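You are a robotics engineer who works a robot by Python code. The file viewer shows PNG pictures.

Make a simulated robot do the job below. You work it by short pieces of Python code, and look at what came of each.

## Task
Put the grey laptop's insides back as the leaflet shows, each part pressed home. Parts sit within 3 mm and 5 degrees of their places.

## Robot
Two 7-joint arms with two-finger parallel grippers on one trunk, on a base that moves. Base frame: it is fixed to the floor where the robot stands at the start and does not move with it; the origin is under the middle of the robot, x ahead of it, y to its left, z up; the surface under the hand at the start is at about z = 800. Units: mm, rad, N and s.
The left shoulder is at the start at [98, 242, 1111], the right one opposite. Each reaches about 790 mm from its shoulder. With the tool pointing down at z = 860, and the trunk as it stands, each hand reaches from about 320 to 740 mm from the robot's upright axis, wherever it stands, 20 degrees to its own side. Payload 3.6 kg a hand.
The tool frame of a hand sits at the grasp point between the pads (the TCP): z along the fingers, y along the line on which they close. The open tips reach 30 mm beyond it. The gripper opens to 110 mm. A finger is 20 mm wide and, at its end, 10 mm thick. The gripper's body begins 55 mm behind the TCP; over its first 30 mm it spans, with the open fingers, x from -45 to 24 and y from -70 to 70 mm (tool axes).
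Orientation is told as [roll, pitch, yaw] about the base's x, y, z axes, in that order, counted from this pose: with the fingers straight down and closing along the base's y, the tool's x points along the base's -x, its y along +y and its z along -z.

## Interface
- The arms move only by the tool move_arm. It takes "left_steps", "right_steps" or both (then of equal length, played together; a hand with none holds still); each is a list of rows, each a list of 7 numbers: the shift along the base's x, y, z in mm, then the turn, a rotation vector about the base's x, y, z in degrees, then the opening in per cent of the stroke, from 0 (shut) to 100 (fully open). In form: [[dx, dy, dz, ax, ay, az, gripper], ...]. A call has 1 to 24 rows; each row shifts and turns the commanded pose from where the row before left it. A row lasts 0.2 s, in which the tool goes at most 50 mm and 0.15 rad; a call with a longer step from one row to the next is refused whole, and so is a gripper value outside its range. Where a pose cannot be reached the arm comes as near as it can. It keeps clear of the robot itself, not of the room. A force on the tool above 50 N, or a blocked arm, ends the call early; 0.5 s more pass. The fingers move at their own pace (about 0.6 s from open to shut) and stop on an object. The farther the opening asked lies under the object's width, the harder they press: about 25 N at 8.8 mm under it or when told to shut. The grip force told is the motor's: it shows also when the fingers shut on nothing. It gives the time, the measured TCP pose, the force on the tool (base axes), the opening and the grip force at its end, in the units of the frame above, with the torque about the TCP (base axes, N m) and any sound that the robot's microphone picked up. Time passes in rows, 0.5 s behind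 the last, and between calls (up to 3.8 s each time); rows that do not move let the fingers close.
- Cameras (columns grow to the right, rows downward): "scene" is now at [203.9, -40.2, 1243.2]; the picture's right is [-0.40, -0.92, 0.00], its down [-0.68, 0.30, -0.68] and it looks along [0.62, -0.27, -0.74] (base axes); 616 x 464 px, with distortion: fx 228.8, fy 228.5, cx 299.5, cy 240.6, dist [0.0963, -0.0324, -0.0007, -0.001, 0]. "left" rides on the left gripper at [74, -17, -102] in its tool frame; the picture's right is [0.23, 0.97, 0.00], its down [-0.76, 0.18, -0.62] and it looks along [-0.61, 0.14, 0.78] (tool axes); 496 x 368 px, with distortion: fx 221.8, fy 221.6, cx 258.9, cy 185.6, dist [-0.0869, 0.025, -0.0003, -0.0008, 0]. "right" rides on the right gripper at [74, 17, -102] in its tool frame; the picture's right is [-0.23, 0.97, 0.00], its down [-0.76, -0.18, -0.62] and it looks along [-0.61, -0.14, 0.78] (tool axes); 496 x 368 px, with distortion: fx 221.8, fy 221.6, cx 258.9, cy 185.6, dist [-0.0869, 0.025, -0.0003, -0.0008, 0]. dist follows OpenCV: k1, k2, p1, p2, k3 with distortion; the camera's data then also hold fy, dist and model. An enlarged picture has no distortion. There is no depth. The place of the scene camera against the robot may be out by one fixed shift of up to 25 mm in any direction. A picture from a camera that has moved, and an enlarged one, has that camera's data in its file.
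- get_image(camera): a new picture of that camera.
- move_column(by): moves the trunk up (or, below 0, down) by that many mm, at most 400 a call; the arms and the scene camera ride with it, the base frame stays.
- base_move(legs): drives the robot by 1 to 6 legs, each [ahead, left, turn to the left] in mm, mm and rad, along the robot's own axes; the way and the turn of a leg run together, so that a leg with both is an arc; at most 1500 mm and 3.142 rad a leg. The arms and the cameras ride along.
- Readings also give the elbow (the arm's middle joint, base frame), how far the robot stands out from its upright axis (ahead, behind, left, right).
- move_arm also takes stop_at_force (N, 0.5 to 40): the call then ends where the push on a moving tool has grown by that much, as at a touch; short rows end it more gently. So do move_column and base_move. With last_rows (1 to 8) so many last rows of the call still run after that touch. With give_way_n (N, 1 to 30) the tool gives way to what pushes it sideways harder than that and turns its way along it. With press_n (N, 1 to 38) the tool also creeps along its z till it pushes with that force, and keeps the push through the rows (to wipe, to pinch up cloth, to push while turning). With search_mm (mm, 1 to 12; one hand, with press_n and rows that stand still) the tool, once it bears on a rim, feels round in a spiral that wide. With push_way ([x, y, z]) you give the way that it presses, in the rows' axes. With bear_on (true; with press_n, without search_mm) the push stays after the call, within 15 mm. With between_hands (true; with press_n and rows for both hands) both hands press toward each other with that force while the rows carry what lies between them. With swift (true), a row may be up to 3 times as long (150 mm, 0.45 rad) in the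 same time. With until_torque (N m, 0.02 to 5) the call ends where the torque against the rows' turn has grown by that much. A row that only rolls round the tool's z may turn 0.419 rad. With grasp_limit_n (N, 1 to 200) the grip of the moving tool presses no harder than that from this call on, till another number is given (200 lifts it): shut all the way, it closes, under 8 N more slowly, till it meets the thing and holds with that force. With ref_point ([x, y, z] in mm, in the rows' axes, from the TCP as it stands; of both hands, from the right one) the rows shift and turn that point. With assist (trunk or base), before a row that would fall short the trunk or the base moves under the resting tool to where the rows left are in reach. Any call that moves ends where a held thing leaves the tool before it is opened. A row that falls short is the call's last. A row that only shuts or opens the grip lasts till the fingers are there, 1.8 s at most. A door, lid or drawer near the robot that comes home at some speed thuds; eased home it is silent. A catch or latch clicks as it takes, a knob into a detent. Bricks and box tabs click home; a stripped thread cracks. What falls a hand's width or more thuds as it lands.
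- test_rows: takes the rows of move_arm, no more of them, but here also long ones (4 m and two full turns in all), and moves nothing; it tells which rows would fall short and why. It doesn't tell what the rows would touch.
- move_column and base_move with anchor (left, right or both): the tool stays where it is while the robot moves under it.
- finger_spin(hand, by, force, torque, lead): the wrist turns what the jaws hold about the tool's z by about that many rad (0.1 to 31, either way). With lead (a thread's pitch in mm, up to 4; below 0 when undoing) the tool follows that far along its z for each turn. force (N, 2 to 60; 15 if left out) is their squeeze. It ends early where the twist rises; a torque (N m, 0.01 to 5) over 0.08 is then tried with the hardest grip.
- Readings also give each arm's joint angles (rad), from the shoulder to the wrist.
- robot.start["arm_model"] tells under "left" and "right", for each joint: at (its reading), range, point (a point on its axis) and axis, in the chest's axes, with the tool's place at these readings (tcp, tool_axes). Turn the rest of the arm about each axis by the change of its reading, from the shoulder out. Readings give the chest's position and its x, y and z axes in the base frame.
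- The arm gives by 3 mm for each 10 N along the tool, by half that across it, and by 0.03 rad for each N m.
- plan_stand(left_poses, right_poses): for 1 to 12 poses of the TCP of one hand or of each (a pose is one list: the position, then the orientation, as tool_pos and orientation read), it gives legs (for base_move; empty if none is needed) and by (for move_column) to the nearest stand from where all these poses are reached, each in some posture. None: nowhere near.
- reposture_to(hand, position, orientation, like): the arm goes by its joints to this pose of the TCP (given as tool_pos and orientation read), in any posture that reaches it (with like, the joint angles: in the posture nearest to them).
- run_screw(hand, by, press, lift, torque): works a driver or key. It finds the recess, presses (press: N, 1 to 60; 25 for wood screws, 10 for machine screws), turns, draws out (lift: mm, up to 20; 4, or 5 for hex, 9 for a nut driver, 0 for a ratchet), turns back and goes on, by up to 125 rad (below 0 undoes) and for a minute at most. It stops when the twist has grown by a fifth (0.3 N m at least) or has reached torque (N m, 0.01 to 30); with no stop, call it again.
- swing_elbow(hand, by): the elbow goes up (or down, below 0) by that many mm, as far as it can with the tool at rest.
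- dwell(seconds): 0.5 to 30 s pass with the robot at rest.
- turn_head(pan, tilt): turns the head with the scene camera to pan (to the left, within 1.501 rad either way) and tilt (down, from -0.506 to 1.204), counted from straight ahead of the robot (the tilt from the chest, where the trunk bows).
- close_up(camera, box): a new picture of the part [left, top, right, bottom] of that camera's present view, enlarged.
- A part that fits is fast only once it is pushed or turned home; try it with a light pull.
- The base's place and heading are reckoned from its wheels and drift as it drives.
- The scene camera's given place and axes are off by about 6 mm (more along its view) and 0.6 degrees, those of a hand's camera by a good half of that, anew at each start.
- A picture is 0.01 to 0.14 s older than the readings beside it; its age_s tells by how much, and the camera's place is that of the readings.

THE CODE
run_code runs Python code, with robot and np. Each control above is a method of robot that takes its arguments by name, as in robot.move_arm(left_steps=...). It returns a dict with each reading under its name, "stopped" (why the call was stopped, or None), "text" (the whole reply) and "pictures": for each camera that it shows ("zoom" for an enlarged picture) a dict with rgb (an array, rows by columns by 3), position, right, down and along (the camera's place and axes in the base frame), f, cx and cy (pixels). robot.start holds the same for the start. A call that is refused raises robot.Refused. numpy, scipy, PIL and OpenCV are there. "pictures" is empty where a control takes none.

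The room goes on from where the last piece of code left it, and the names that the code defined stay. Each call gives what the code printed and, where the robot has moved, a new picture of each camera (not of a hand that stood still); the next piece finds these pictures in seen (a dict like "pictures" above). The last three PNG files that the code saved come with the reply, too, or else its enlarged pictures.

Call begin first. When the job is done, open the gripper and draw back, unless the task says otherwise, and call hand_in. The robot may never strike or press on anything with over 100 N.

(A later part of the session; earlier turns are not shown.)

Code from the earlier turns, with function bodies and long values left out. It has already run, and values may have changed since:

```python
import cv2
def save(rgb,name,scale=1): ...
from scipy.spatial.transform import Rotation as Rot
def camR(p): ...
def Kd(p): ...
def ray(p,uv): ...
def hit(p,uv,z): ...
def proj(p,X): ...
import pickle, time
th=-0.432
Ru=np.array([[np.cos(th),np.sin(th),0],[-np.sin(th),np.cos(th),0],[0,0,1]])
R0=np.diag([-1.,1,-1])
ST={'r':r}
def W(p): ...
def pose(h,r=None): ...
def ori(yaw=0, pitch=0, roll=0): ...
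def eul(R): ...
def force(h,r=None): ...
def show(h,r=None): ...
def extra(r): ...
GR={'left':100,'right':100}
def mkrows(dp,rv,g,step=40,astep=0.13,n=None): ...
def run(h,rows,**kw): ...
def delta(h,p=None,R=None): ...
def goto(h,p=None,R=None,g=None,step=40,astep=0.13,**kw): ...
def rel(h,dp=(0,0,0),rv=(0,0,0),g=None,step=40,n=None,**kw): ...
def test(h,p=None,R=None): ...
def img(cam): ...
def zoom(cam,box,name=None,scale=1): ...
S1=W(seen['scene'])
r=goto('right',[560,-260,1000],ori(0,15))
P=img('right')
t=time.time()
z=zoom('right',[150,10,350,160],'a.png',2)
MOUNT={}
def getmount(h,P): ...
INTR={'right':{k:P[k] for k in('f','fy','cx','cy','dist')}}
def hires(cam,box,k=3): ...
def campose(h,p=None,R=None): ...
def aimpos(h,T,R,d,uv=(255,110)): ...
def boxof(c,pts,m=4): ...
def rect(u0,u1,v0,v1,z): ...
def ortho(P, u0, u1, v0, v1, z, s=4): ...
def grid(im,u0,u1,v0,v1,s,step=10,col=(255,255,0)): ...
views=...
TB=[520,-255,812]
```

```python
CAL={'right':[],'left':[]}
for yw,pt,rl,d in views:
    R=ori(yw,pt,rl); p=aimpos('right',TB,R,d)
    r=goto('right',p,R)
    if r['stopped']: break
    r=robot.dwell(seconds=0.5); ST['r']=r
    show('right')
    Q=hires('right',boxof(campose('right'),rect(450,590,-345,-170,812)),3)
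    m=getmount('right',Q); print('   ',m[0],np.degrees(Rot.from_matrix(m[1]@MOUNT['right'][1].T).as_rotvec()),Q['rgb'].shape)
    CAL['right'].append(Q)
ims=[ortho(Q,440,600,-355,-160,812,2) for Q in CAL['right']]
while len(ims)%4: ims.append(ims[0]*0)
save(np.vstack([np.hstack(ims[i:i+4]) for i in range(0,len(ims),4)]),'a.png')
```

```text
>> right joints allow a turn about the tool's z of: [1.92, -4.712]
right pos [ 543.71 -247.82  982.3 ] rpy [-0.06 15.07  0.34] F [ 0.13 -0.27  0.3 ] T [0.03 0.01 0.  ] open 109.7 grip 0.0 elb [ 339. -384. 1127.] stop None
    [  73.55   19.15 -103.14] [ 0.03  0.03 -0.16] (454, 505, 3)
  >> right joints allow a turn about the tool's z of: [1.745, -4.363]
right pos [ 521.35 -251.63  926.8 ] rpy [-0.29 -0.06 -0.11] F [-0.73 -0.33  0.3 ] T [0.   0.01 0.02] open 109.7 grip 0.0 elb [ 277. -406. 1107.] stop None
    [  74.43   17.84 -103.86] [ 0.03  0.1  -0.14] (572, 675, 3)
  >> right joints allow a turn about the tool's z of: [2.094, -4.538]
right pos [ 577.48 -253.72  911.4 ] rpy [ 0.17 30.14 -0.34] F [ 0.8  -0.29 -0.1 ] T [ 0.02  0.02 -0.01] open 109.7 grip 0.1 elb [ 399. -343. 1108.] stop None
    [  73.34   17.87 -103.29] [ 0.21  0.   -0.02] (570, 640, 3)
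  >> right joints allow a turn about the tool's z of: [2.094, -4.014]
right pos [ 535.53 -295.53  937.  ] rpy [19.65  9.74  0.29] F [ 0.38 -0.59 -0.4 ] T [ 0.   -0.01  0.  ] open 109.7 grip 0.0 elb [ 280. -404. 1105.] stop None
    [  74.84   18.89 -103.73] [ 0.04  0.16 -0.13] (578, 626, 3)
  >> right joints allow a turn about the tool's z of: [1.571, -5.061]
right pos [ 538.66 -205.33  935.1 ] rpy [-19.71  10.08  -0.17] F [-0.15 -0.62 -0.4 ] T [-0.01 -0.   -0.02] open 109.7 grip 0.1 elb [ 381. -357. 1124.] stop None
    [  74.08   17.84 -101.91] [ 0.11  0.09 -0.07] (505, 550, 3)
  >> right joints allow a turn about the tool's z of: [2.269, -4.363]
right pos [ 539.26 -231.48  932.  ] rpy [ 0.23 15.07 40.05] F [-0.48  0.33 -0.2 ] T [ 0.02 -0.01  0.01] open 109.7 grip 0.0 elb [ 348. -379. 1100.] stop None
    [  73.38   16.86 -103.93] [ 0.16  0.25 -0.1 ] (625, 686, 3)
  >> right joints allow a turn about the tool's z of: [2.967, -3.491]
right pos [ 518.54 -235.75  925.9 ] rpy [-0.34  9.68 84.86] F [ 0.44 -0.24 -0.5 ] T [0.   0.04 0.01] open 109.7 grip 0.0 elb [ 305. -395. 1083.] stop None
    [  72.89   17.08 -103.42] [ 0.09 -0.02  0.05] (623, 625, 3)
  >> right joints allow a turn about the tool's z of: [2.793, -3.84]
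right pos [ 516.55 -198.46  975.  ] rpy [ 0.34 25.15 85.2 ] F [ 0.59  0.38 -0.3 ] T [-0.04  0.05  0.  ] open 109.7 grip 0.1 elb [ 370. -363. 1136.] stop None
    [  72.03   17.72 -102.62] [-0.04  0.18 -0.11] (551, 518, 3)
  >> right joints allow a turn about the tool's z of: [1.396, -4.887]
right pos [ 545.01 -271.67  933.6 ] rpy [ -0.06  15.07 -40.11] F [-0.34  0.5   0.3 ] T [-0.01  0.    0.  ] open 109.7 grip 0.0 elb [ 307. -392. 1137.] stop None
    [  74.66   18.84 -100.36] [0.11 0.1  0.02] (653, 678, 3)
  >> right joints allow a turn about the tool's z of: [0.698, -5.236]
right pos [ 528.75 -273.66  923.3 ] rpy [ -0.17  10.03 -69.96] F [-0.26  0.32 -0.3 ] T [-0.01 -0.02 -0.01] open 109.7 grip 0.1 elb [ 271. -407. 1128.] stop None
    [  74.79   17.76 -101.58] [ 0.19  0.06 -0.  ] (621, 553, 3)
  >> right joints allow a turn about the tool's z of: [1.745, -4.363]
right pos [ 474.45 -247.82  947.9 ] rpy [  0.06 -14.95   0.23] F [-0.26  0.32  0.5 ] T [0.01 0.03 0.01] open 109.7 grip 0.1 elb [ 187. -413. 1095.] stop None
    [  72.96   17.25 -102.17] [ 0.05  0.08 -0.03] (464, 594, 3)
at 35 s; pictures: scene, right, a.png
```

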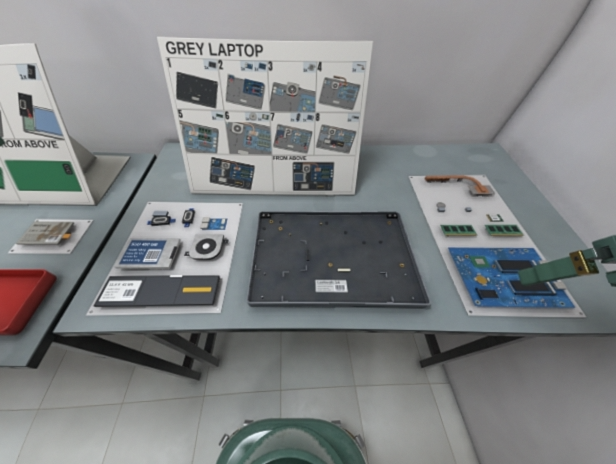

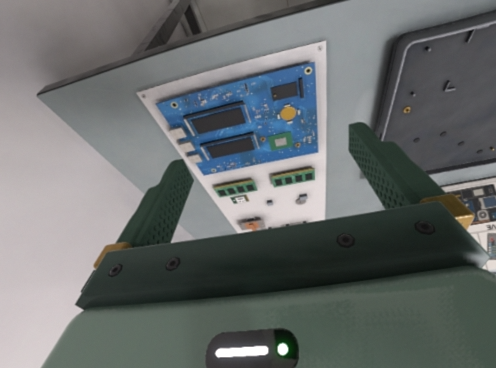

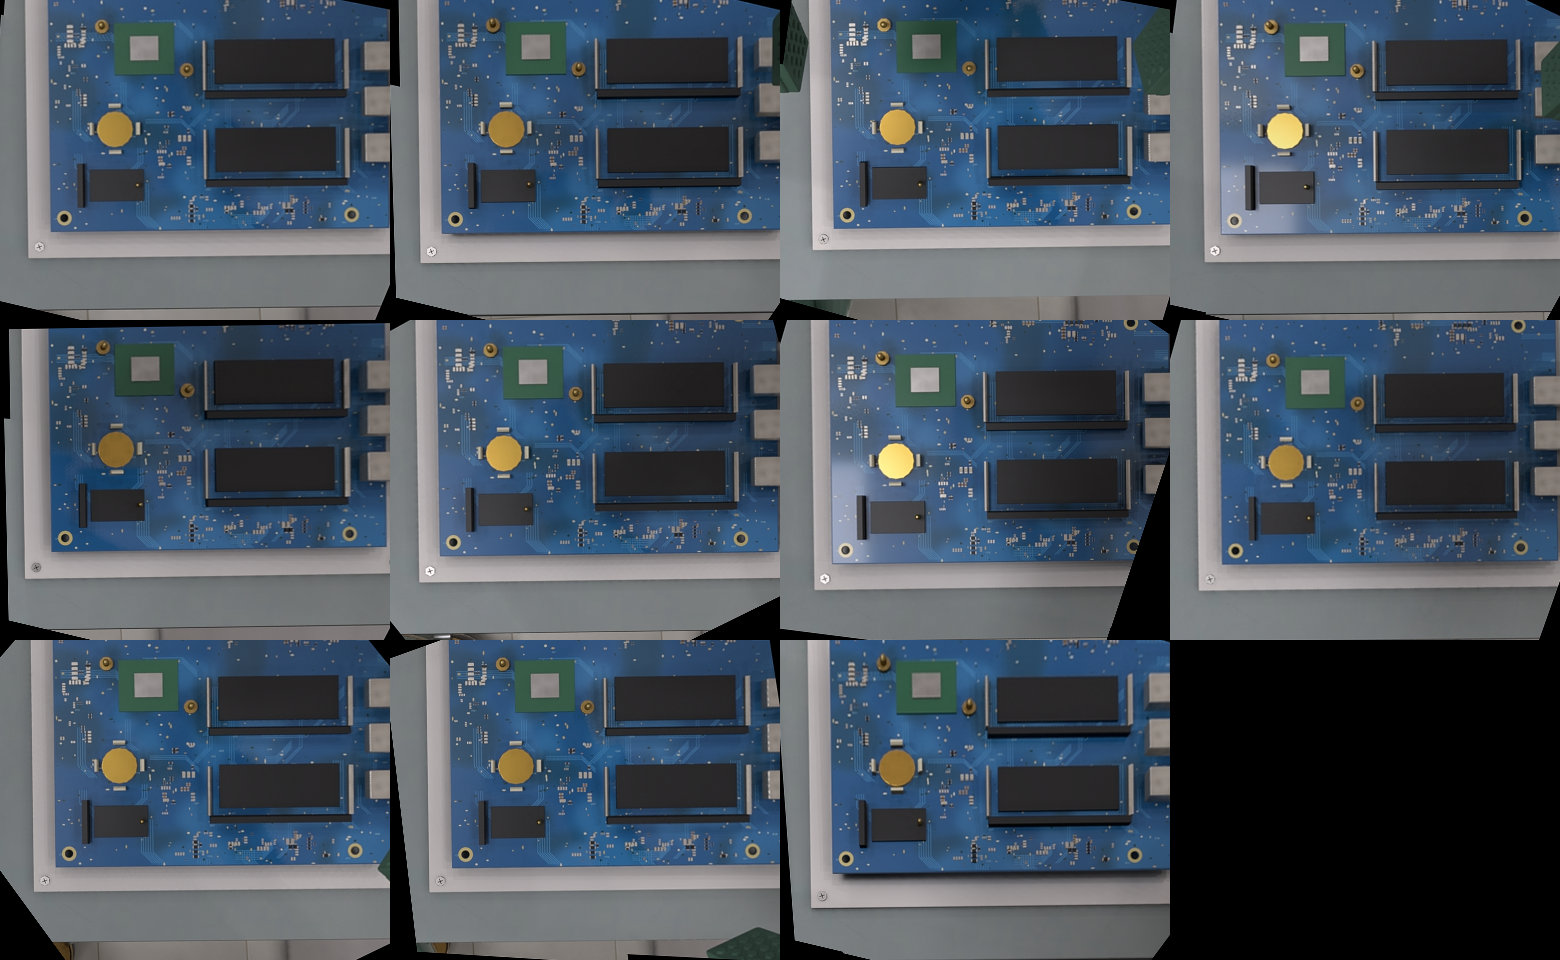

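```python
from scipy.optimize import least_squares
from scipy.sparse import lil_matrix
def gray(im): return cv2.cvtColor(im,cv2.COLOR_RGB2GRAY)
def hp(im,s=6):
    g=gray(im).astype(np.float32); g=cv2.GaussianBlur(g,(0,0),0.8); return g-cv2.GaussianBlur(g,(0,0),s)
def subpix(res):
    _,mx,_,(x,y)=cv2.minMaxLoc(res)
    if x<=0 or y<=0 or x>=res.shape[1]-1 or y>=res.shape[0]-1: return x,y,-1
    dx=(res[y,x-1]-res[y,x+1])/(2*(res[y,x-1]-2*mx+res[y,x+1])); dy=(res[y-1,x]-res[y+1,x])/(2*(res[y-1,x]-2*mx+res[y+1,x]))
    return x+dx,y+dy,mx
def tracks(Qs,box,z,s=4,ref=0,mask=None,n=250,hw=14,sr=40,thr=0.75):
    u0,u1,v0,v1=box
    O=[ortho(Q,u0,u1,v0,v1,z,s) for Q in Qs]; G=[hp(o) for o in O]
    m=None if mask is None else mask(O[ref])
    C=cv2.goodFeaturesToTrack(G[ref],n,0.02,12,mask=m,blockSize=9).reshape(-1,2).astype(int)
    obs=[]; X=[]
    for x,y in C:
        if min(x,y)<hw+1 or x>G[0].shape[1]-hw-2 or y>G[0].shape[0]-hw-2: continue
        t=G[ref][y-hw:y+hw+1,x-hw:x+hw+1]; o=[]
        for i,g in enumerate(G):
            xa,ya=max(0,x-hw-sr),max(0,y-hw-sr)
            res=cv2.matchTemplate(g[ya:y+hw+sr+1,xa:x+hw+sr+1],t,cv2.TM_CCOEFF_NORMED)
            xx,yy,mx=subpix(res)
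            if mx>thr:
                Pw=np.array([u1-(ya+yy+hw)/s,v1-(xa+xx+hw)/s,z]); c=(Pw-Qs[i]['position'])@camR(Qs[i]).T
                o.append((i,len(X),c[0]/c[2],c[1]/c[2]))
        if len(o)>=3: obs+=o; X.append([u1-y/s,v1-x/s,z])
    return np.array(obs),np.array(X)
def bluemask(o):
    o=o.astype(int); b=((o[...,2]-o[...,0])>35).astype(np.uint8)
    b=cv2.morphologyEx(b,cv2.MORPH_CLOSE,np.ones((11,11),np.uint8)); return cv2.erode(b,np.ones((25,25),np.uint8))*255
def bundle(Qs,obs,X,sp=0.5,sa=0.1,fscale=False,x0=None,verbose=True):
    nv=len(Qs); I=obs[:,0].astype(int); J=obs[:,1].astype(int)
    Cs=np.array([Q['position'] for Q in Qs]); Rs=np.array([camR(Q) for Q in Qs])
    def unpack(x): return x[:3],x[3:6],x[6],x[7:7+6*nv].reshape(nv,6),x[7+6*nv:].reshape(-1,3)
    def f(x):
        t,w,fs,pv,Xs=unpack(x)
        C=Cs+np.einsum('nij,i->nj',Rs,t)+pv[:,:3]
        R=Rot.from_rotvec(np.radians(w+pv[:,3:])).as_matrix()@Rs
        c=np.einsum('nij,nj->ni',R[I],Xs[J]-C[I])
        e=(c[:,:2]/c[:,2:]*(1+fs/100)-obs[:,2:])/0.0003
        e=e/ (1+(e**2).sum(1,keepdims=True)/4)**0.25
        return np.r_[e.ravel(),(pv[:,:3]/sp).ravel(),(pv[:,3:]/sa).ravel(),t/5,w/0.6,fs/(1 if fscale else 1e-3)]
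    x=np.r_[np.zeros(7+6*nv),X.ravel()]
    # dense Gauss-Newton with grouped finite differences
    for it in range(25):
        r0=f(x); Jm=np.zeros((len(r0),len(x))); no=len(obs); eps=1e-4
        for k in range(7+6*nv):
            d=x.copy(); d[k]+=eps; Jm[:,k]=(f(d)-r0)/eps
        for a in range(3):
            d=x.copy(); d[7+6*nv+a::3]+=eps; dr=(f(d)-r0)/eps
            Jm[np.arange(2*no),7+6*nv+3*np.repeat(J,2)+a]=dr[:2*no]
        H=Jm.T@Jm+1e-6*np.eye(len(x)); dx=-np.linalg.solve(H,Jm.T@r0); x=x+dx
        if np.abs(dx[:7]).max()<1e-3: break
    t,w,fs,pv,Xs=unpack(x); e=np.linalg.norm(f(x)[:2*no].reshape(-1,2),axis=1)
    if verbose:
        print('t',t,'w',w,'f%',round(fs,3),'sd',np.sqrt(np.diag(np.linalg.inv(H))[:7]),'med res',np.median(e),it); print(pv)
    return t,w,fs,pv,Xs,e
obs,X=tracks(CAL['right'],(465,625,-365,-175),812,mask=bluemask,n=150)
print(obs.shape,X.shape,np.bincount(obs[:,0].astype(int)))
out=bundle(CAL['right'],obs,X)
Xs=out[4]; print(np.percentile(Xs[:,2],[5,25,50,75,95]))
```

```text
(1517, 4) (141, 3) [141 139 141 136 136 139 132 141 141 138 133]
t [-5.28 -0.68  1.41] w [-0.55  0.17 -0.08] f% -0.0 sd [0.36 0.71 1.66 0.07 0.08 0.11 0.  ] med res 1.1367582318010518 24
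[[ 0.17 -0.44 -0.29  0.03 -0.06  0.12]
 [ 0.36  0.07 -0.7  -0.01 -0.11  0.12]
 [-1.03  0.61 -0.75 -0.12 -0.04  0.03]
 [ 1.4   0.02 -0.77  0.08 -0.06  0.08]
 [-0.55  0.7   0.25 -0.02  0.    0.16]
 [-0.42  0.01 -0.57 -0.14 -0.09 -0.04]
 [-0.32 -0.35  0.84 -0.01  0.14 -0.24]
 [ 1.01 -0.15  0.35  0.01  0.18 -0.  ]
 [-0.34 -1.02  1.25  0.1  -0.05  0.06]
 [ 0.12  0.11  0.05 -0.02  0.14 -0.36]
 [-0.23  0.59  0.37  0.07 -0.06  0.1 ]]
[811.04 811.17 811.38 811.66 812.  ]
at 35 s; pictures: none, as the robot has not moved
```

```python
def fitted(Qs,out):
    t,w,fs,pv=out[:4]; L=[]
    for Q,p in zip(Qs,pv):
        R=camR(Q); L.append((Q['position']+R.T@t+p[:3],Rot.from_rotvec(np.radians(w+p[3:])).as_matrix()@R))
    return L
out=bundle(CAL['right'],obs,X,sp=1.0,sa=0.2,verbose=False)
F=fitted(CAL['right'],out)
def handeye(F,T):
    # F: fitted (C,Rcam) ; T: tool (p,R). fit mount and a rigid world shift with scale
    c0,A0=MOUNT['right']
    def f(x):
        e=[]
        Rw=Rot.from_rotvec(x[9:12]).as_matrix(); m=np.array([520,-260,812.])
        for (C,Rc),(p,R) in zip(F,T):
            C2=m+(1+x[12])*Rw@(C-m)+x[6:9]; Rc2=Rc@Rw.T
            A=Rot.from_rotvec(x[3:6]).as_matrix()@A0
            Rt=A.T@Rc2; Rt=Rt.T
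            e.append(np.r_[C2-Rt@x[:3]-p, np.degrees(Rot.from_matrix(Rt@R.T).as_rotvec())*6])
        return np.concatenate(e)
    s=least_squares(f,np.r_[c0,np.zeros(10)]); e=s.fun.reshape(-1,6); e[:,3:]/=6
    print('mount',s.x[:3],np.degrees(s.x[3:6]),'world',s.x[6:9],np.degrees(s.x[9:12]),s.x[12],'rms',e.std(0)); return s.x,e
x1,e1=handeye(F,[Q['tool'] for Q in CAL['right']])
c0,A0=MOUNT['right']
Tc=[]
for Q in CAL['right']:
    R=(A0.T@camR(Q)).T; Tc.append((Q['position']-R@c0,R))
x2,e2=handeye(F,Tc)
print(np.c_[e1,e2])
print(ST['r'].keys())
```

```text
mount [  75.87   11.25 -102.12] [-0.41  0.13 -0.3 ] world [-0.65 -1.08 -0.78] [ 0.08  0.07 -0.01] 0.0007559667501988017 rms [0.59 0.38 1.07 0.1  0.08 0.3 ]
mount [ 75.98  12.08 -99.6 ] [-0.49  0.02 -0.15] world [-0.41 -0.14 -0.65] [0.03 0.06 0.07] -0.00822246989859625 rms [0.86 0.62 0.94 0.07 0.11 0.34]
[[ 0.37  0.63  0.29  0.13  0.02  0.17  0.19 -0.46 -0.37  0.01 -0.02  0.24]
 [-0.45  0.01  0.32  0.07  0.06  0.16  0.3   0.33 -0.63  0.01  0.01  0.23]
 [-0.21  0.66 -0.81  0.15 -0.01  0.24 -1.15  0.91 -0.87  0.05  0.11  0.16]
 [ 0.64  0.03  0.96 -0.01 -0.04  0.12  1.66 -0.07 -0.62 -0.   -0.09  0.2 ]
 [-1.12  0.23 -0.75 -0.08  0.08  0.18 -0.74  0.83  0.11 -0.09  0.07  0.18]
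 [ 0.12 -0.7   0.33 -0.05  0.12 -0.02 -0.88  0.22 -0.75  0.    0.25  0.06]
 [-0.44 -0.25  2.39  0.13 -0.01 -0.45 -0.25 -0.54  1.97  0.09 -0.03 -0.6 ]
 [ 1.13  0.12 -0.56 -0.1  -0.18 -0.17  1.53 -0.38 -0.06 -0.   -0.14 -0.1 ]
 [-0.14 -0.26 -0.55 -0.16 -0.07  0.33  0.02 -1.25  1.57 -0.14 -0.11  0.25]
 [-0.3  -0.24 -1.91  0.01 -0.03 -0.71 -0.33 -0.17 -0.87  0.09 -0.06 -0.78]
 [ 0.4  -0.22  0.3  -0.09 -0.02  0.15 -0.35  0.58  0.52 -0.06 -0.06  0.14]]
dict_keys(['stopped', 'text', 'time_s', 'left_tool_pos', 'left_orientation', 'left_wrist_force', 'left_mean force', 'left_ft_torque', 'left_opening', 'left_grasp_force', 'left_joint angles', 'left_elbow', 'right_tool_pos', 'right_orientation', 'right_wrist_force', 'right_mean force', 'right_ft_torque', 'right_opening', 'right_grasp_force', 'right_joint angles', 'right_elbow', 'trunk travel left (down, up)', 'robot x, y, heading', 'stands out', 'chest position', 'chest axes', 'head pan, tilt', 'pictures'])
at 35 s; pictures: none, as the robot has not moved
```

```python
r=goto('right',[700,-160,960],ori(0,20),g=100); show('right')
FI={'right':{}}
for g in (100,55,15,0):
    r=rel('right',g=g,n=4); show('right')
    Q=hires('right',[150,100,400,200],4); FI['right'][g]=Q; print(Q['rgb'].shape,Q['f'],Q['cx'],Q['cy'])
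save(np.vstack([FI['right'][g]['rgb'] for g in (100,55)]),'a.png')
save(np.vstack([FI['right'][g]['rgb'] for g in (15,0)]),'b.png')
```

```text
>> right joints allow a turn about the tool's z of: [1.92, -4.712]
right pos [ 700.35 -160.52  960.3 ] rpy [-0.23 19.77 -0.4 ] F [-0.4   0.15 -0.2 ] T [ 0.02 -0.01 -0.03] open 109.7 grip 0.1 elb [ 486. -235. 1157.] stop None
  >> right joints allow a turn about the tool's z of: [1.92, -4.712]
right pos [ 700.48 -159.14  960.2 ] rpy [-0.17 19.77 -0.52] F [0.16 0.85 0.1 ] T [-0.02 -0.02  0.02] open 109.7 grip 0.1 elb [ 486. -235. 1157.] stop None
(414, 1021, 3) 871.3 441.007180974478 353.73600190046324
  >> right joints allow a turn about the tool's z of: [1.92, -4.712]
right pos [ 700.02 -161.    959.  ] rpy [-0.17 19.88 -0.52] F [ 0.08 -0.18  0.6 ] T [-0.   -0.01 -0.03] open 60.2 grip 0.0 elb [ 486. -232. 1158.] stop None
(414, 1021, 3) 871.3 441.007180974478 353.73600190046324
  >> right joints allow a turn about the tool's z of: [1.92, -4.712]
right pos [ 700.16 -160.83  959.2 ] rpy [-0.17 19.88 -0.52] F [ 0.46 -1.    0.4 ] T [0.03 0.   0.01] open 16.8 grip 0.0 elb [ 485. -234. 1153.] stop None
(414, 1021, 3) 871.3 441.007180974478 353.73600190046324
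  >> right joints allow a turn about the tool's z of: [1.92, -4.712]
right pos [ 700.57 -160.53  959.2 ] rpy [-0.17 20.05 -0.4 ] F [-0.39  0.37  0.2 ] T [ 0.02 -0.04 -0.01] open 0.0 grip 19.7 elb [ 485. -235. 1159.] stop None
(414, 1021, 3) 871.3 441.007180974478 353.73600190046324
at 42 s; pictures: scene, right, a.png, b.png
```

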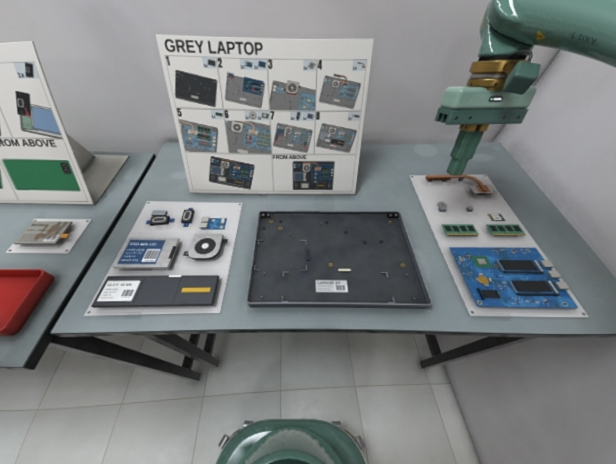

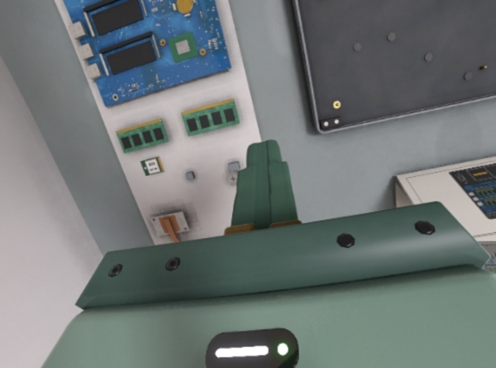

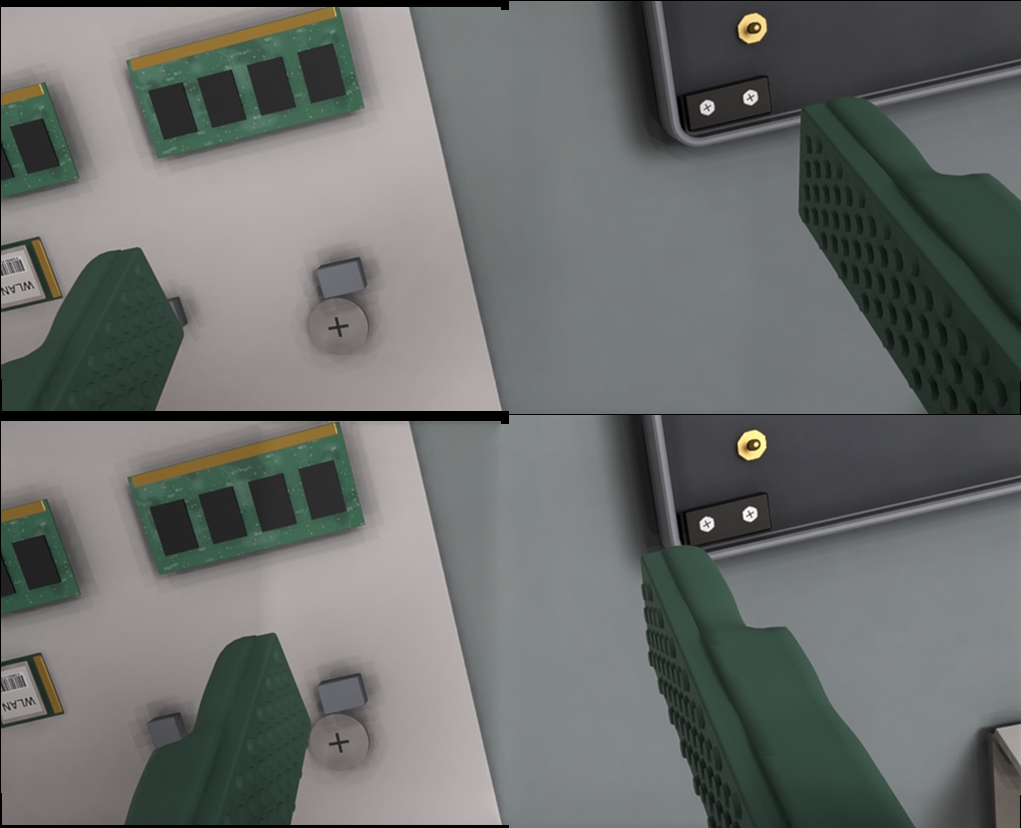

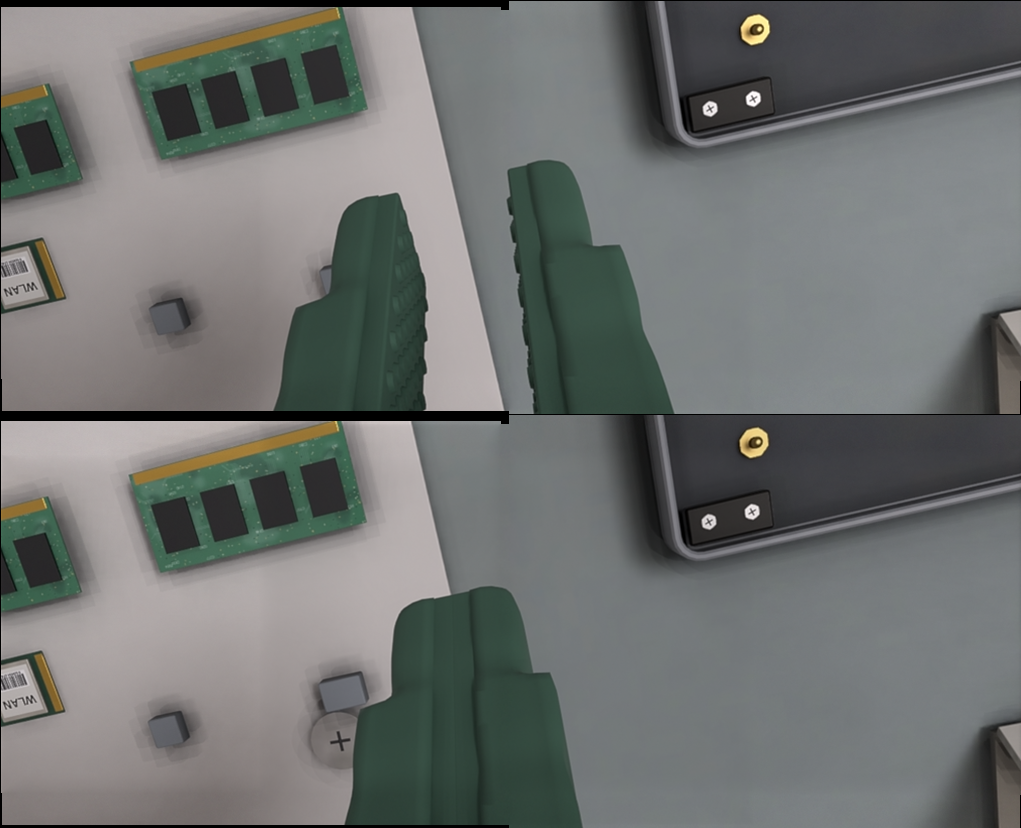

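```python
def toolcam(Q,c,A):
    d={k:Q[k] for k in ('f','cx','cy')}; d.update(position=c,right=A[0],down=A[1],along=A[2]); return d
Q=FI['right'][100]
pts=[((1,-109.7/2),(140,248)),((-1,-109.7/2),(184,332)),((1,109.7/2),(802,109)),((-1,109.7/2),(800,214)),((1,-30.1),(275,220)),((-1,-30.1),(310,306)),((1,30.1),(642,139)),((1,-8.4),(398,193)),((1,8.4),(508,168))]
c0,A0=MOUNT['right']
def f(x,prior=True):
    c=x[:3]; A=Rot.from_rotvec(np.radians(x[3:6])).as_matrix()@A0
    X=[[s*x[6],y+np.sign(y)*x[7],30] for (s,y),_ in pts]
    e=(proj(toolcam(Q,c,A),X)-np.array([p for _,p in pts])).ravel()
    return np.r_[e,(x[3:6]-[-0.45,0.08,-0.22])/0.1,(x[6]-10)/0.5,x[7]/0.5]
s=least_squares(f,np.r_[76,11.5,-101,-0.45,0.08,-0.2,10,0]); print(s.x,s.fun)
print(f(np.r_[76,11.5,-101,-0.45,0.08,-0.2,10,0]))
```

```text
[  74.35   13.04 -100.55   -0.42    0.08   -0.06    9.46    0.88] [-0.12 -0.5  -0.07  0.59 -0.17 -1.84 -0.59 -1.92 -0.16 -1.11  0.22  1.86  0.06  2.03  0.47 -0.32  0.36  1.38  0.25 -0.04  1.56 -1.08  1.76]
[15.98  1.84 17.17  6.83  2.53  2.26  2.02  6.61 15.62  1.07 16.72  8.13  3.83  6.17 15.93  1.72  4.98  5.56  0.    0.    0.2   0.    0.  ]
at 42 s; pictures: none, as the robot has not moved
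```

```python
TRUE={'right':(s.x[:3].copy(),Rot.from_rotvec(np.radians(s.x[3:6])).as_matrix()@MOUNT['right'][1])}
r=goto('right',[560,-260,1000],ori(0,0),g=60)
r=goto('left',[580,420,1000],ori(0,15)); show('left')
P=img('left'); MOUNT['left']=getmount('left',P); print(MOUNT['left'])
INTR['left']={k:P[k] for k in('f','fy','cx','cy','dist')}
viewsL=[(0,15,0,290),(0,0,0,230),(0,30,0,230),(0,10,20,250),(0,10,-20,250),(-40,15,0,240),(-85,10,0,230),(-85,25,0,290),(40,15,0,240),(70,10,0,230),(0,-15,0,260)]
TL=[545,420,815]
for yw,pt,rl,d in viewsL:
    R=ori(yw,pt,rl); p=aimpos('left',TL,R,d,(262,110)); print(yw,pt,rl,p,end=' '); test('left',p,R)
```

```text
>> right joints allow a turn about the tool's z of: [1.745, -4.887]
  >> left joints allow a turn about the tool's z of: [4.887, -1.92]
left pos [ 580.31  417.97 1001.1 ] rpy [-0.17 14.84  0.06] F [-0.46 -0.43  0.3 ] T [ 0.02 -0.    0.01] open 110.2 grip 0.0 elb [ 404.  606. 1185.] stop None
(array([  75.38,  -17.  , -102.57]), array([[ 0.23,  0.97, -0.  ],
       [-0.76,  0.18, -0.62],
       [-0.61,  0.14,  0.78]]))
0 15 0 [571.58 411.02 984.58] every row is in reach
0 0 0 [546.15 416.39 929.15] every row is in reach
0 30 0 [603.07 416.39 913.28] every row is in reach
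0 10 20 [561.15 369.44 937.18] every row is in reach
0 10 -20 [561.8  460.41 940.81] every row is in reach
-40 15 0 [565.07 397.28 934.9 ] every row is in reach
-85 10 0 [543.23 398.81 927.21] every row is in reach
-85 25 0 [540.9  363.81 977.39] every row is in reach
40 15 0 [570.86 435.82 934.9 ] every row is in reach
70 10 0 [555.56 438.46 927.21] every row is in reach
0 -15 0 [499.9  413.71 950.35] every row is in reach
at 45 s; pictures: scene, right, left
```

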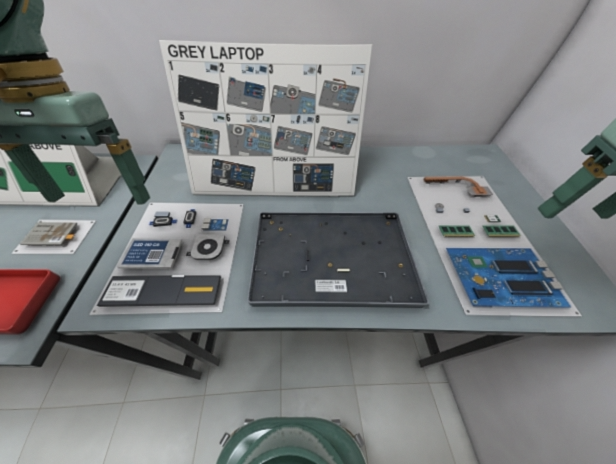

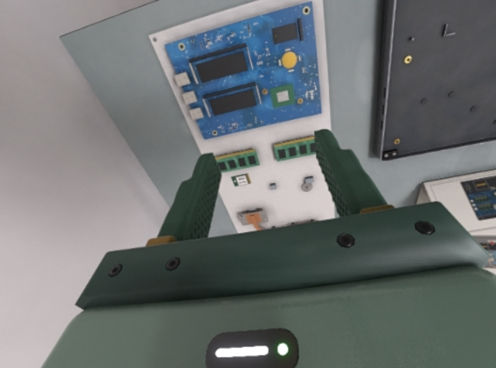

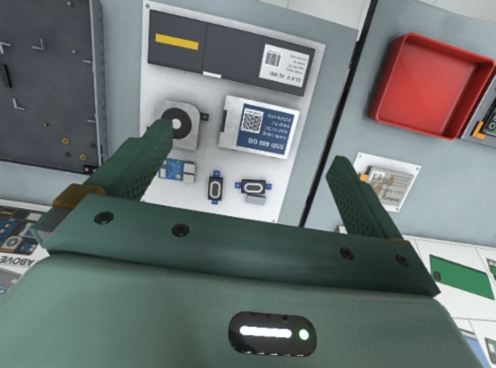

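```python
def extra(r):
    known=('time_s','left_','right_','trunk travel','robot x','stands out','chest ','head pan','left joints allow','right joints allow')
    L=[l for l in r['text'].split('\n') if not l.startswith(known)]
    if L: print('  >>',' | '.join(L))
for yw,pt,rl,d in viewsL:
    R=ori(yw,pt,rl); p=aimpos('left',TL,R,d,(262,110))
    r=goto('left',p,R)
    if r['stopped']: break
    r=robot.dwell(seconds=0.5); ST['r']=r
    Q=hires('left',boxof(campose('left'),rect(450,640,290,520,815)),3)
    CAL['left'].append(Q)
ims=[ortho(Q,440,660,280,530,815,1.6) for Q in CAL['left']]
while len(ims)%4: ims.append(ims[0]*0)
save(np.vstack([np.hstack(ims[i:i+4]) for i in range(0,len(ims),4)]),'a.png')
r=goto('left',[660,400,950],ori(0,20),g=100); show('left')
FI['left']={}
for g in (100,55,15):
    r=rel('left',g=g,n=4); show('left')
    Q=hires('left',[130,100,380,200],4); FI['left'][g]=Q
save(np.vstack([FI['left'][g]['rgb'] for g in (100,55,15)]),'b.png'); print(Q['rgb'].shape)
```

```text
left pos [658.7  400.81 951.2 ] rpy [ 0.06 19.88  0.17] F [ 0.09  0.04 -0.3 ] T [0.   0.02 0.  ] open 110.2 grip 0.0 elb [ 471.  526. 1178.] stop None
left pos [658.78 400.63 951.  ] rpy [ 0.11 19.88  0.23] F [ 0.29 -0.64  0.1 ] T [0.02 0.01 0.  ] open 110.2 grip 0.0 elb [ 471.  526. 1178.] stop None
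left pos [658.49 401.27 951.1 ] rpy [ 0.06 20.    0.29] F [ 0.34 -0.5  -0.3 ] T [ 0.04 -0.01 -0.01] open 61.0 grip 0.1 elb [ 467.  529. 1178.] stop None
left pos [658.57 401.08 950.8 ] rpy [ 0.11 20.05  0.23] F [-0.35  0.28 -0.6 ] T [-0.02  0.    0.  ] open 16.0 grip 0.1 elb [ 470.  527. 1177.] stop None
(409, 1021, 3)
at 75 s; pictures: scene, left, a.png, b.png
```

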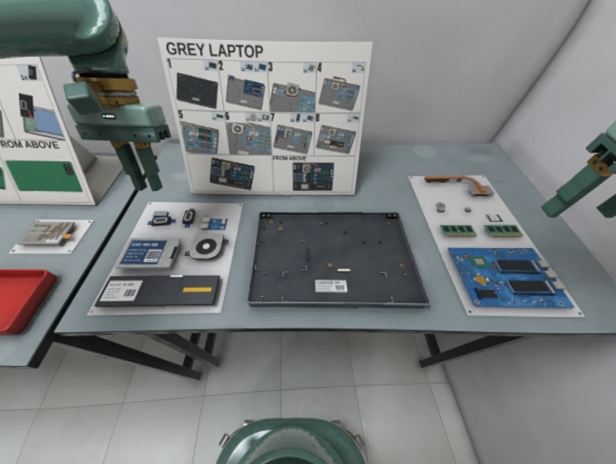

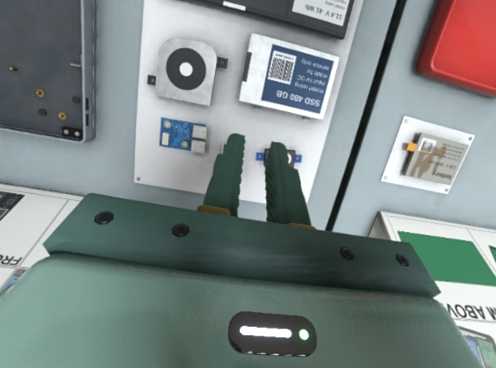

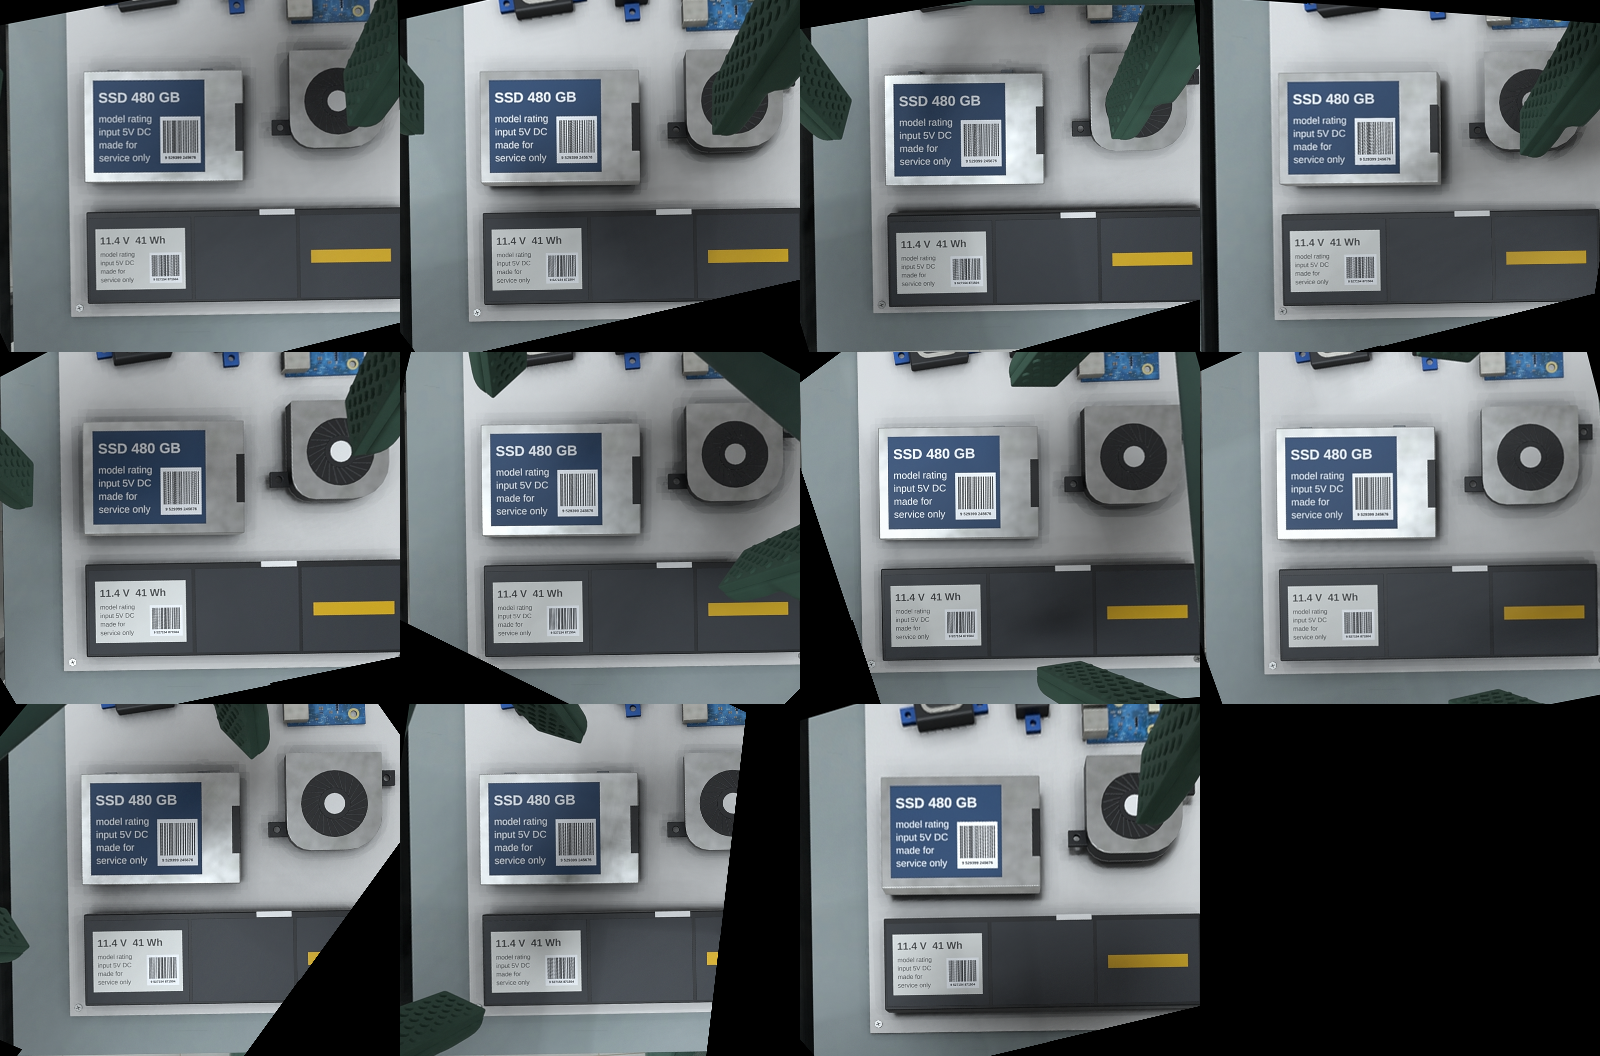

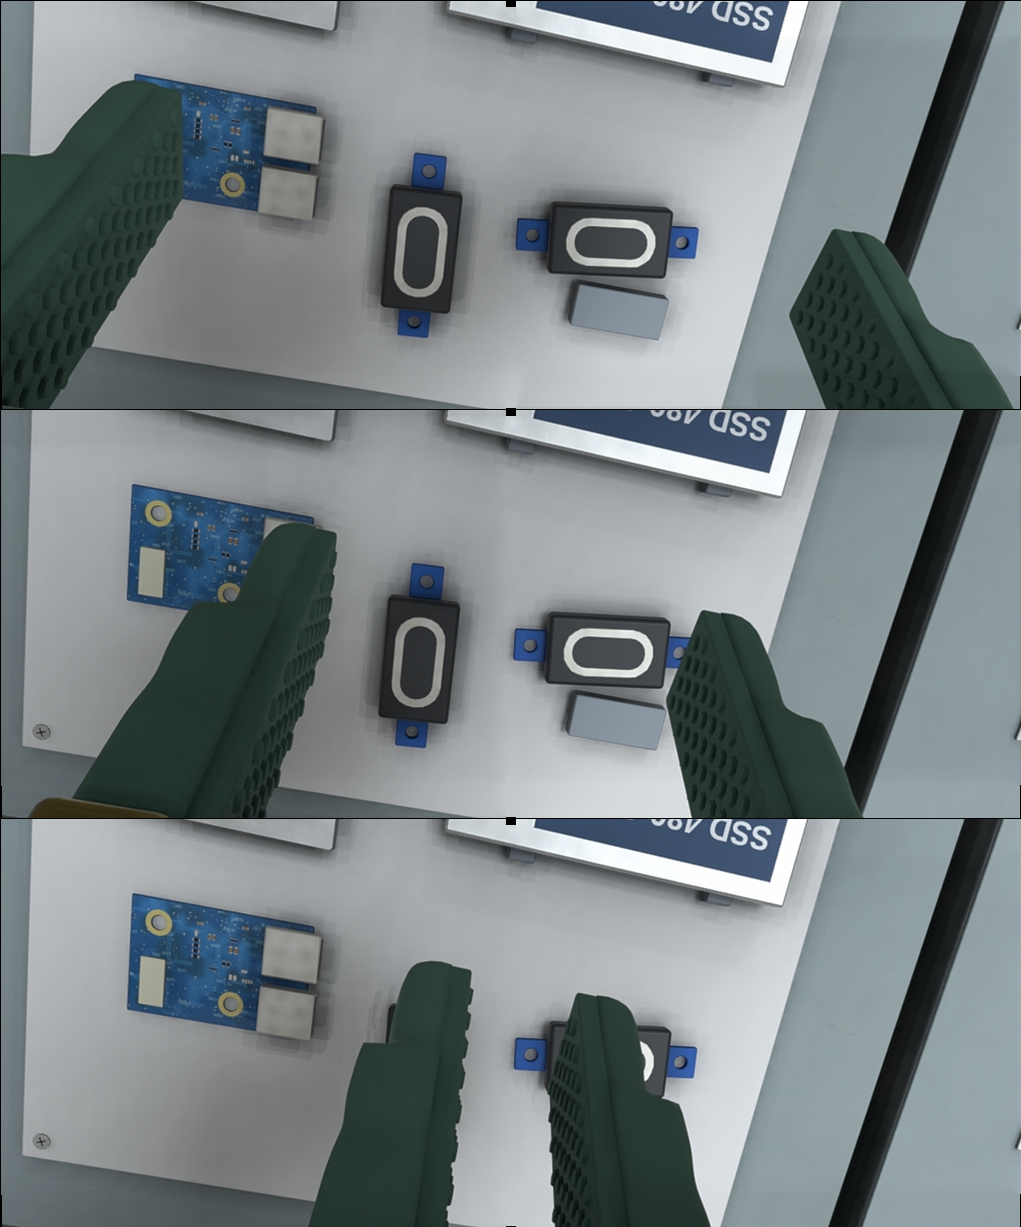

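```python
def lm(o):
    m=np.zeros(o.shape[:2],np.uint8); s=4
    for (a,b,c,d) in [(556,606,406,470),(481,515,416,468),(495,505,283,338)]:
        m[(640-b)*s:(640-a)*s,(500-d)*s:(500-c)*s]=255
    return m
obsL,XL=tracks(CAL['left'],(460,640,270,500),815,mask=lm,n=140,hw=18,sr=30,thr=0.8)
print(obsL.shape,XL.shape,np.bincount(obsL[:,0].astype(int)))
outL=bundle(CAL['left'],obsL,XL,sp=0.8,sa=0.15)
Xs=outL[4]; print('ssd z',np.median(Xs[Xs[:,0]>540,2]),'bat z',np.median(Xs[Xs[:,0]<540,2]))
def handeye(h,F,T,m):
    c0,A0=MOUNT[h]
    def f(x):
        e=[]; Rw=Rot.from_rotvec(x[9:12]).as_matrix()
        for (C,Rc),(p,R) in zip(F,T):
            C2=m+(1+x[12])*Rw@(C-m)+x[6:9]; Rc2=Rc@Rw.T
            A=Rot.from_rotvec(x[3:6]).as_matrix()@A0
            Rt=(A.T@Rc2).T
            e.append(np.r_[C2-Rt@x[:3]-p, np.degrees(Rot.from_matrix(Rt@R.T).as_rotvec())*6])
        return np.concatenate(e)
    s=least_squares(f,np.r_[c0,np.zeros(10)]); e=s.fun.reshape(-1,6); e[:,3:]/=6
    print('mount',s.x[:3],np.degrees(s.x[3:6]),'world',s.x[6:9],np.degrees(s.x[9:12]),s.x[12],'rms',e.std(0)); return s.x,e
xl,el=handeye('left',fitted(CAL['left'],outL),[Q['tool'] for Q in CAL['left']],np.array(TL,float)); print(el)
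NOM={}
for h in ('left','right'):
    L=CAL[h]+list(FI[h].values()); cs=[];As=[]
    for Q in L:
        p,R=Q['tool']; cs.append(R.T@(Q['position']-p)); As.append(camR(Q)@R)
    NOM[h]=(np.mean(cs,0),Rot.from_matrix(As).mean().as_matrix()); print(h,NOM[h][0],np.std(cs,0),np.round(NOM[h][1],4).tolist())
Q=FI['left'][100]
pts=[((1,-55.1),(181,90)),((-1,-55.1),(182,197)),((1,55.1),(834,229)),((-1,55.1),(790,316)),((1,-30.5),(335,532-409)),((1,30.5),(702,611-409)),((-1,30.5),(667,700-409)),((1,-8),(471,969-818)),((1,8),(577,993-818))]
c0,A0=MOUNT['left']; wl=np.degrees(xl[3:6])
def f(x,prior=True):
    c=x[:3]; A=Rot.from_rotvec(np.radians(x[3:6])).as_matrix()@A0
    X=[[s*x[6],y+np.sign(y)*x[7],30] for (s,y),_ in pts]
    e=(proj(toolcam(Q,c,A),X)-np.array([p for _,p in pts])).ravel()
    return np.r_[e,(x[3:6]-wl)/0.1,(x[6]-9.5)/0.5,(x[7]-0.8)/0.3]
sl=least_squares(f,np.r_[xl[:3],wl,10,0]); print(sl.x,sl.fun)
```

```text
(1435, 4) (131, 3) [131 131 131 131 131 131 131 131 127 129 131]
t [3.02 0.   0.41] w [ 0.26  0.1  -0.12] f% 0.0 sd [0.51 1.04 2.45 0.1  0.12 0.17 0.  ] med res 4.950659572997277 24
[[-1.03  1.22 -0.98 -0.01 -0.23  0.22]
 [-0.04 -0.69 -0.58  0.02  0.2   0.04]
 [ 1.27  1.19  1.19  0.02 -0.35  0.3 ]
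 [ 0.1  -0.51 -0.1   0.04  0.24  0.02]
 [-0.16 -0.36 -1.64  0.02 -0.16 -0.  ]
 [-1.32  0.18  0.57 -0.12 -0.05  0.1 ]
 [ 0.07  0.27  0.69 -0.03  0.17 -0.4 ]
 [ 0.22 -0.79  1.42  0.15  0.18 -0.48]
 [-0.45 -0.18 -0.18 -0.1  -0.04  0.21]
 [ 0.54  0.35 -1.6  -0.    0.08 -0.08]
 [ 0.84 -0.68  1.21  0.05 -0.02  0.06]]
ssd z 819.2708104164572 bat z 818.3114518086647
mount [  75.25  -13.92 -103.15] [0.19 0.01 0.15] world [ 0.14  0.39 -2.89] [0.04 0.02 0.17] 0.013815663686404042 rms [0.42 0.63 1.58 0.14 0.07 0.27]
[[-0.57  1.13 -2.35  0.12  0.05  0.17]
 [ 0.17  0.09 -0.34 -0.19 -0.03 -0.11]
 [ 0.7  -0.17  2.13  0.18  0.03  0.53]
 [-0.17 -0.15  0.84 -0.17  0.14 -0.16]
 [-0.11 -0.23  0.89  0.12 -0.1   0.03]
 [ 0.42  0.11 -1.47  0.1  -0.05  0.07]
 [ 0.07 -0.56  1.34  0.18  0.04 -0.39]
 [ 0.06  0.32  1.19 -0.18 -0.03 -0.43]
 [ 0.19 -1.29 -1.73 -0.11 -0.01  0.31]
 [ 0.14  0.94 -2.16 -0.    0.06 -0.01]
 [-0.9  -0.2   1.68  0.05 -0.14  0.  ]]
left [  74.07  -16.85 -102.84] [1.24 1.15 1.12] [[0.2275, 0.9738, 0.0006], [-0.7618, 0.1784, -0.6227], [-0.6065, 0.1412, 0.7824]]
right [  73.7    18.02 -102.69] [0.77 0.77 1.  ] [[-0.2268, 0.9739, 0.0003], [-0.7612, -0.1771, -0.6239], [-0.6076, -0.1417, 0.7815]]
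[  75.33  -14.89 -103.99    0.18    0.06    0.11    9.74    1.13] [-0.82  0.03 -0.1  -0.74  0.14  0.38 -0.97 -0.46  0.7   0.17  0.82 -0.6  -0.67  0.44  0.45  1.09  0.32 -0.35 -0.15  0.47 -0.4   0.47  1.1 ]
at 75 s; pictures: none, as the robot has not moved
```

```python
def bundle(Qs,obs,X,sp=0.8,sa=0.15,fscale=False,verbose=True,st=5,sw=0.6):
    nv=len(Qs); I=obs[:,0].astype(int); J=obs[:,1].astype(int); no=len(obs)
    Cs=np.array([Q['position'] for Q in Qs]); Rs=np.array([camR(Q) for Q in Qs])
    def unpack(x): return x[:3],x[3:6],x[6],x[7:7+6*nv].reshape(nv,6),x[7+6*nv:].reshape(-1,3)
    def f(x):
        t,w,fs,pv,Xs=unpack(x)
        C=Cs+np.einsum('nij,i->nj',Rs,t)+pv[:,:3]
        R=Rot.from_rotvec(np.radians(w+pv[:,3:])).as_matrix()@Rs
        c=np.einsum('nij,nj->ni',R[I],Xs[J]-C[I])
        e=(c[:,:2]/c[:,2:]*(1+fs/100)-obs[:,2:])/0.0003
        return np.r_[e.ravel(),(pv[:,:3]/sp).ravel(),(pv[:,3:]/sa).ravel(),t/st,w/sw,fs/(1 if fscale else 1e-3)]
    x=np.r_[np.zeros(7+6*nv),X.ravel()]
    for it in range(30):
        r0=f(x); Jm=np.zeros((len(r0),len(x))); eps=1e-4
        for k in range(7+6*nv):
            d=x.copy(); d[k]+=eps; Jm[:,k]=(f(d)-r0)/eps
        for a in range(3):
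            d=x.copy(); d[7+6*nv+a::3]+=eps; dr=(f(d)-r0)/eps
            Jm[np.arange(2*no),7+6*nv+3*np.repeat(J,2)+a]=dr[:2*no]
        e=np.linalg.norm(r0[:2*no].reshape(-1,2),axis=1); sc=max(1,2*np.median(e))
        w_=np.ones(len(r0)); w_[:2*no]=np.repeat(1/np.sqrt(1+(e/sc)**2),2)
        Jm*=w_[:,None]
        H=Jm.T@Jm+1e-6*np.eye(len(x)); dx=-np.linalg.solve(H,Jm.T@(r0*w_)); x=x+dx
        if np.abs(dx[:7+6*nv]).max()<3e-3: break
    t,w,fs,pv,Xs=unpack(x); e=np.linalg.norm(f(x)[:2*no].reshape(-1,2),axis=1)
    if verbose:
        print('t',t,'w',w,'f%',round(fs,3),'med res',np.median(e),it,'pv rms',pv.std(0))
    return t,w,fs,pv,Xs,e
outL=bundle(CAL['left'],obsL,XL)
Xs=outL[4]; print('ssd z',np.median(Xs[Xs[:,0]>540,2]),'bat z',np.median(Xs[Xs[:,0]<540,2]))
xl,el=handeye('left',fitted(CAL['left'],outL),[Q['tool'] for Q in CAL['left']],np.array(TL,float)); print(el)
out=bundle(CAL['right'],obs,X); print(np.median(out[4][:,2]))
xr,er=handeye('right',fitted(CAL['right'],out),[Q['tool'] for Q in CAL['right']],np.array(TB,float)); print(er)
```

```text
t [ 2.29  1.95 -1.22] w [-0.12  0.11 -0.32] f% 0.0 med res 0.14650160239926646 5 pv rms [0.56 0.74 0.67 0.05 0.05 0.05]
ssd z 817.634435163737 bat z 817.7137381848913
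mount [  75.44  -14.67 -107.93] [-0.19  0.05 -0.07] world [ 0.04  0.39 -2.99] [0.02 0.02 0.14] 0.023767779962595163 rms [0.39 0.53 0.8  0.04 0.06 0.06]
[[-0.18  0.7  -0.6   0.01  0.05 -0.07]
 [ 0.14  0.34 -0.3  -0.04  0.05 -0.02]
 [ 0.08 -0.53  0.82 -0.03  0.02  0.1 ]
 [-0.35  0.1   0.37 -0.04  0.03 -0.08]
 [-0.04 -0.    1.14  0.04 -0.09  0.01]
 [ 0.57 -0.03 -1.53  0.01 -0.07 -0.01]
 [ 0.15 -0.52  0.07  0.1   0.05 -0.03]
 [ 0.12  0.49 -0.16 -0.03 -0.06  0.03]
 [ 0.52 -1.14 -0.73 -0.02  0.    0.09]
 [-0.1   0.61 -0.32  0.01  0.08  0.04]
 [-0.9  -0.03  1.25 -0.01 -0.08 -0.04]]
t [-3.65 -1.05  2.35] w [-0.42  0.11  0.03] f% 0.0 med res 0.24421944955060348 5 pv rms [0.57 0.51 0.77 0.05 0.04 0.05]
811.270719284069
mount [  74.44   13.57 -100.89] [-0.34  0.2  -0.13] world [-0.17 -0.84 -0.56] [ 0.06  0.   -0.08] 0.005294403616424975 rms [0.45 0.43 0.39 0.07 0.04 0.07]
[[ 0.53  0.59  0.12  0.1   0.01 -0.04]
 [-0.37 -0.13  0.17  0.08  0.05 -0.01]
 [ 0.06  0.42 -0.36  0.08 -0.03 -0.  ]
 [ 0.57  0.03  0.29 -0.01 -0.03 -0.06]
 [-0.86  0.15 -0.08 -0.06  0.02 -0.02]
 [ 0.37 -1.1   0.67  0.   -0.05 -0.12]
 [-0.31 -0.09  0.24  0.04  0.03  0.13]
 [-0.11  0.4   0.11 -0.11 -0.07 -0.02]
 [-0.37 -0.02 -0.87 -0.01  0.04  0.11]
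 [-0.1   0.01  0.02 -0.05  0.03 -0.04]
 [ 0.58 -0.25 -0.3  -0.06 -0.02  0.03]]
at 75 s; pictures: none, as the robot has not moved
```

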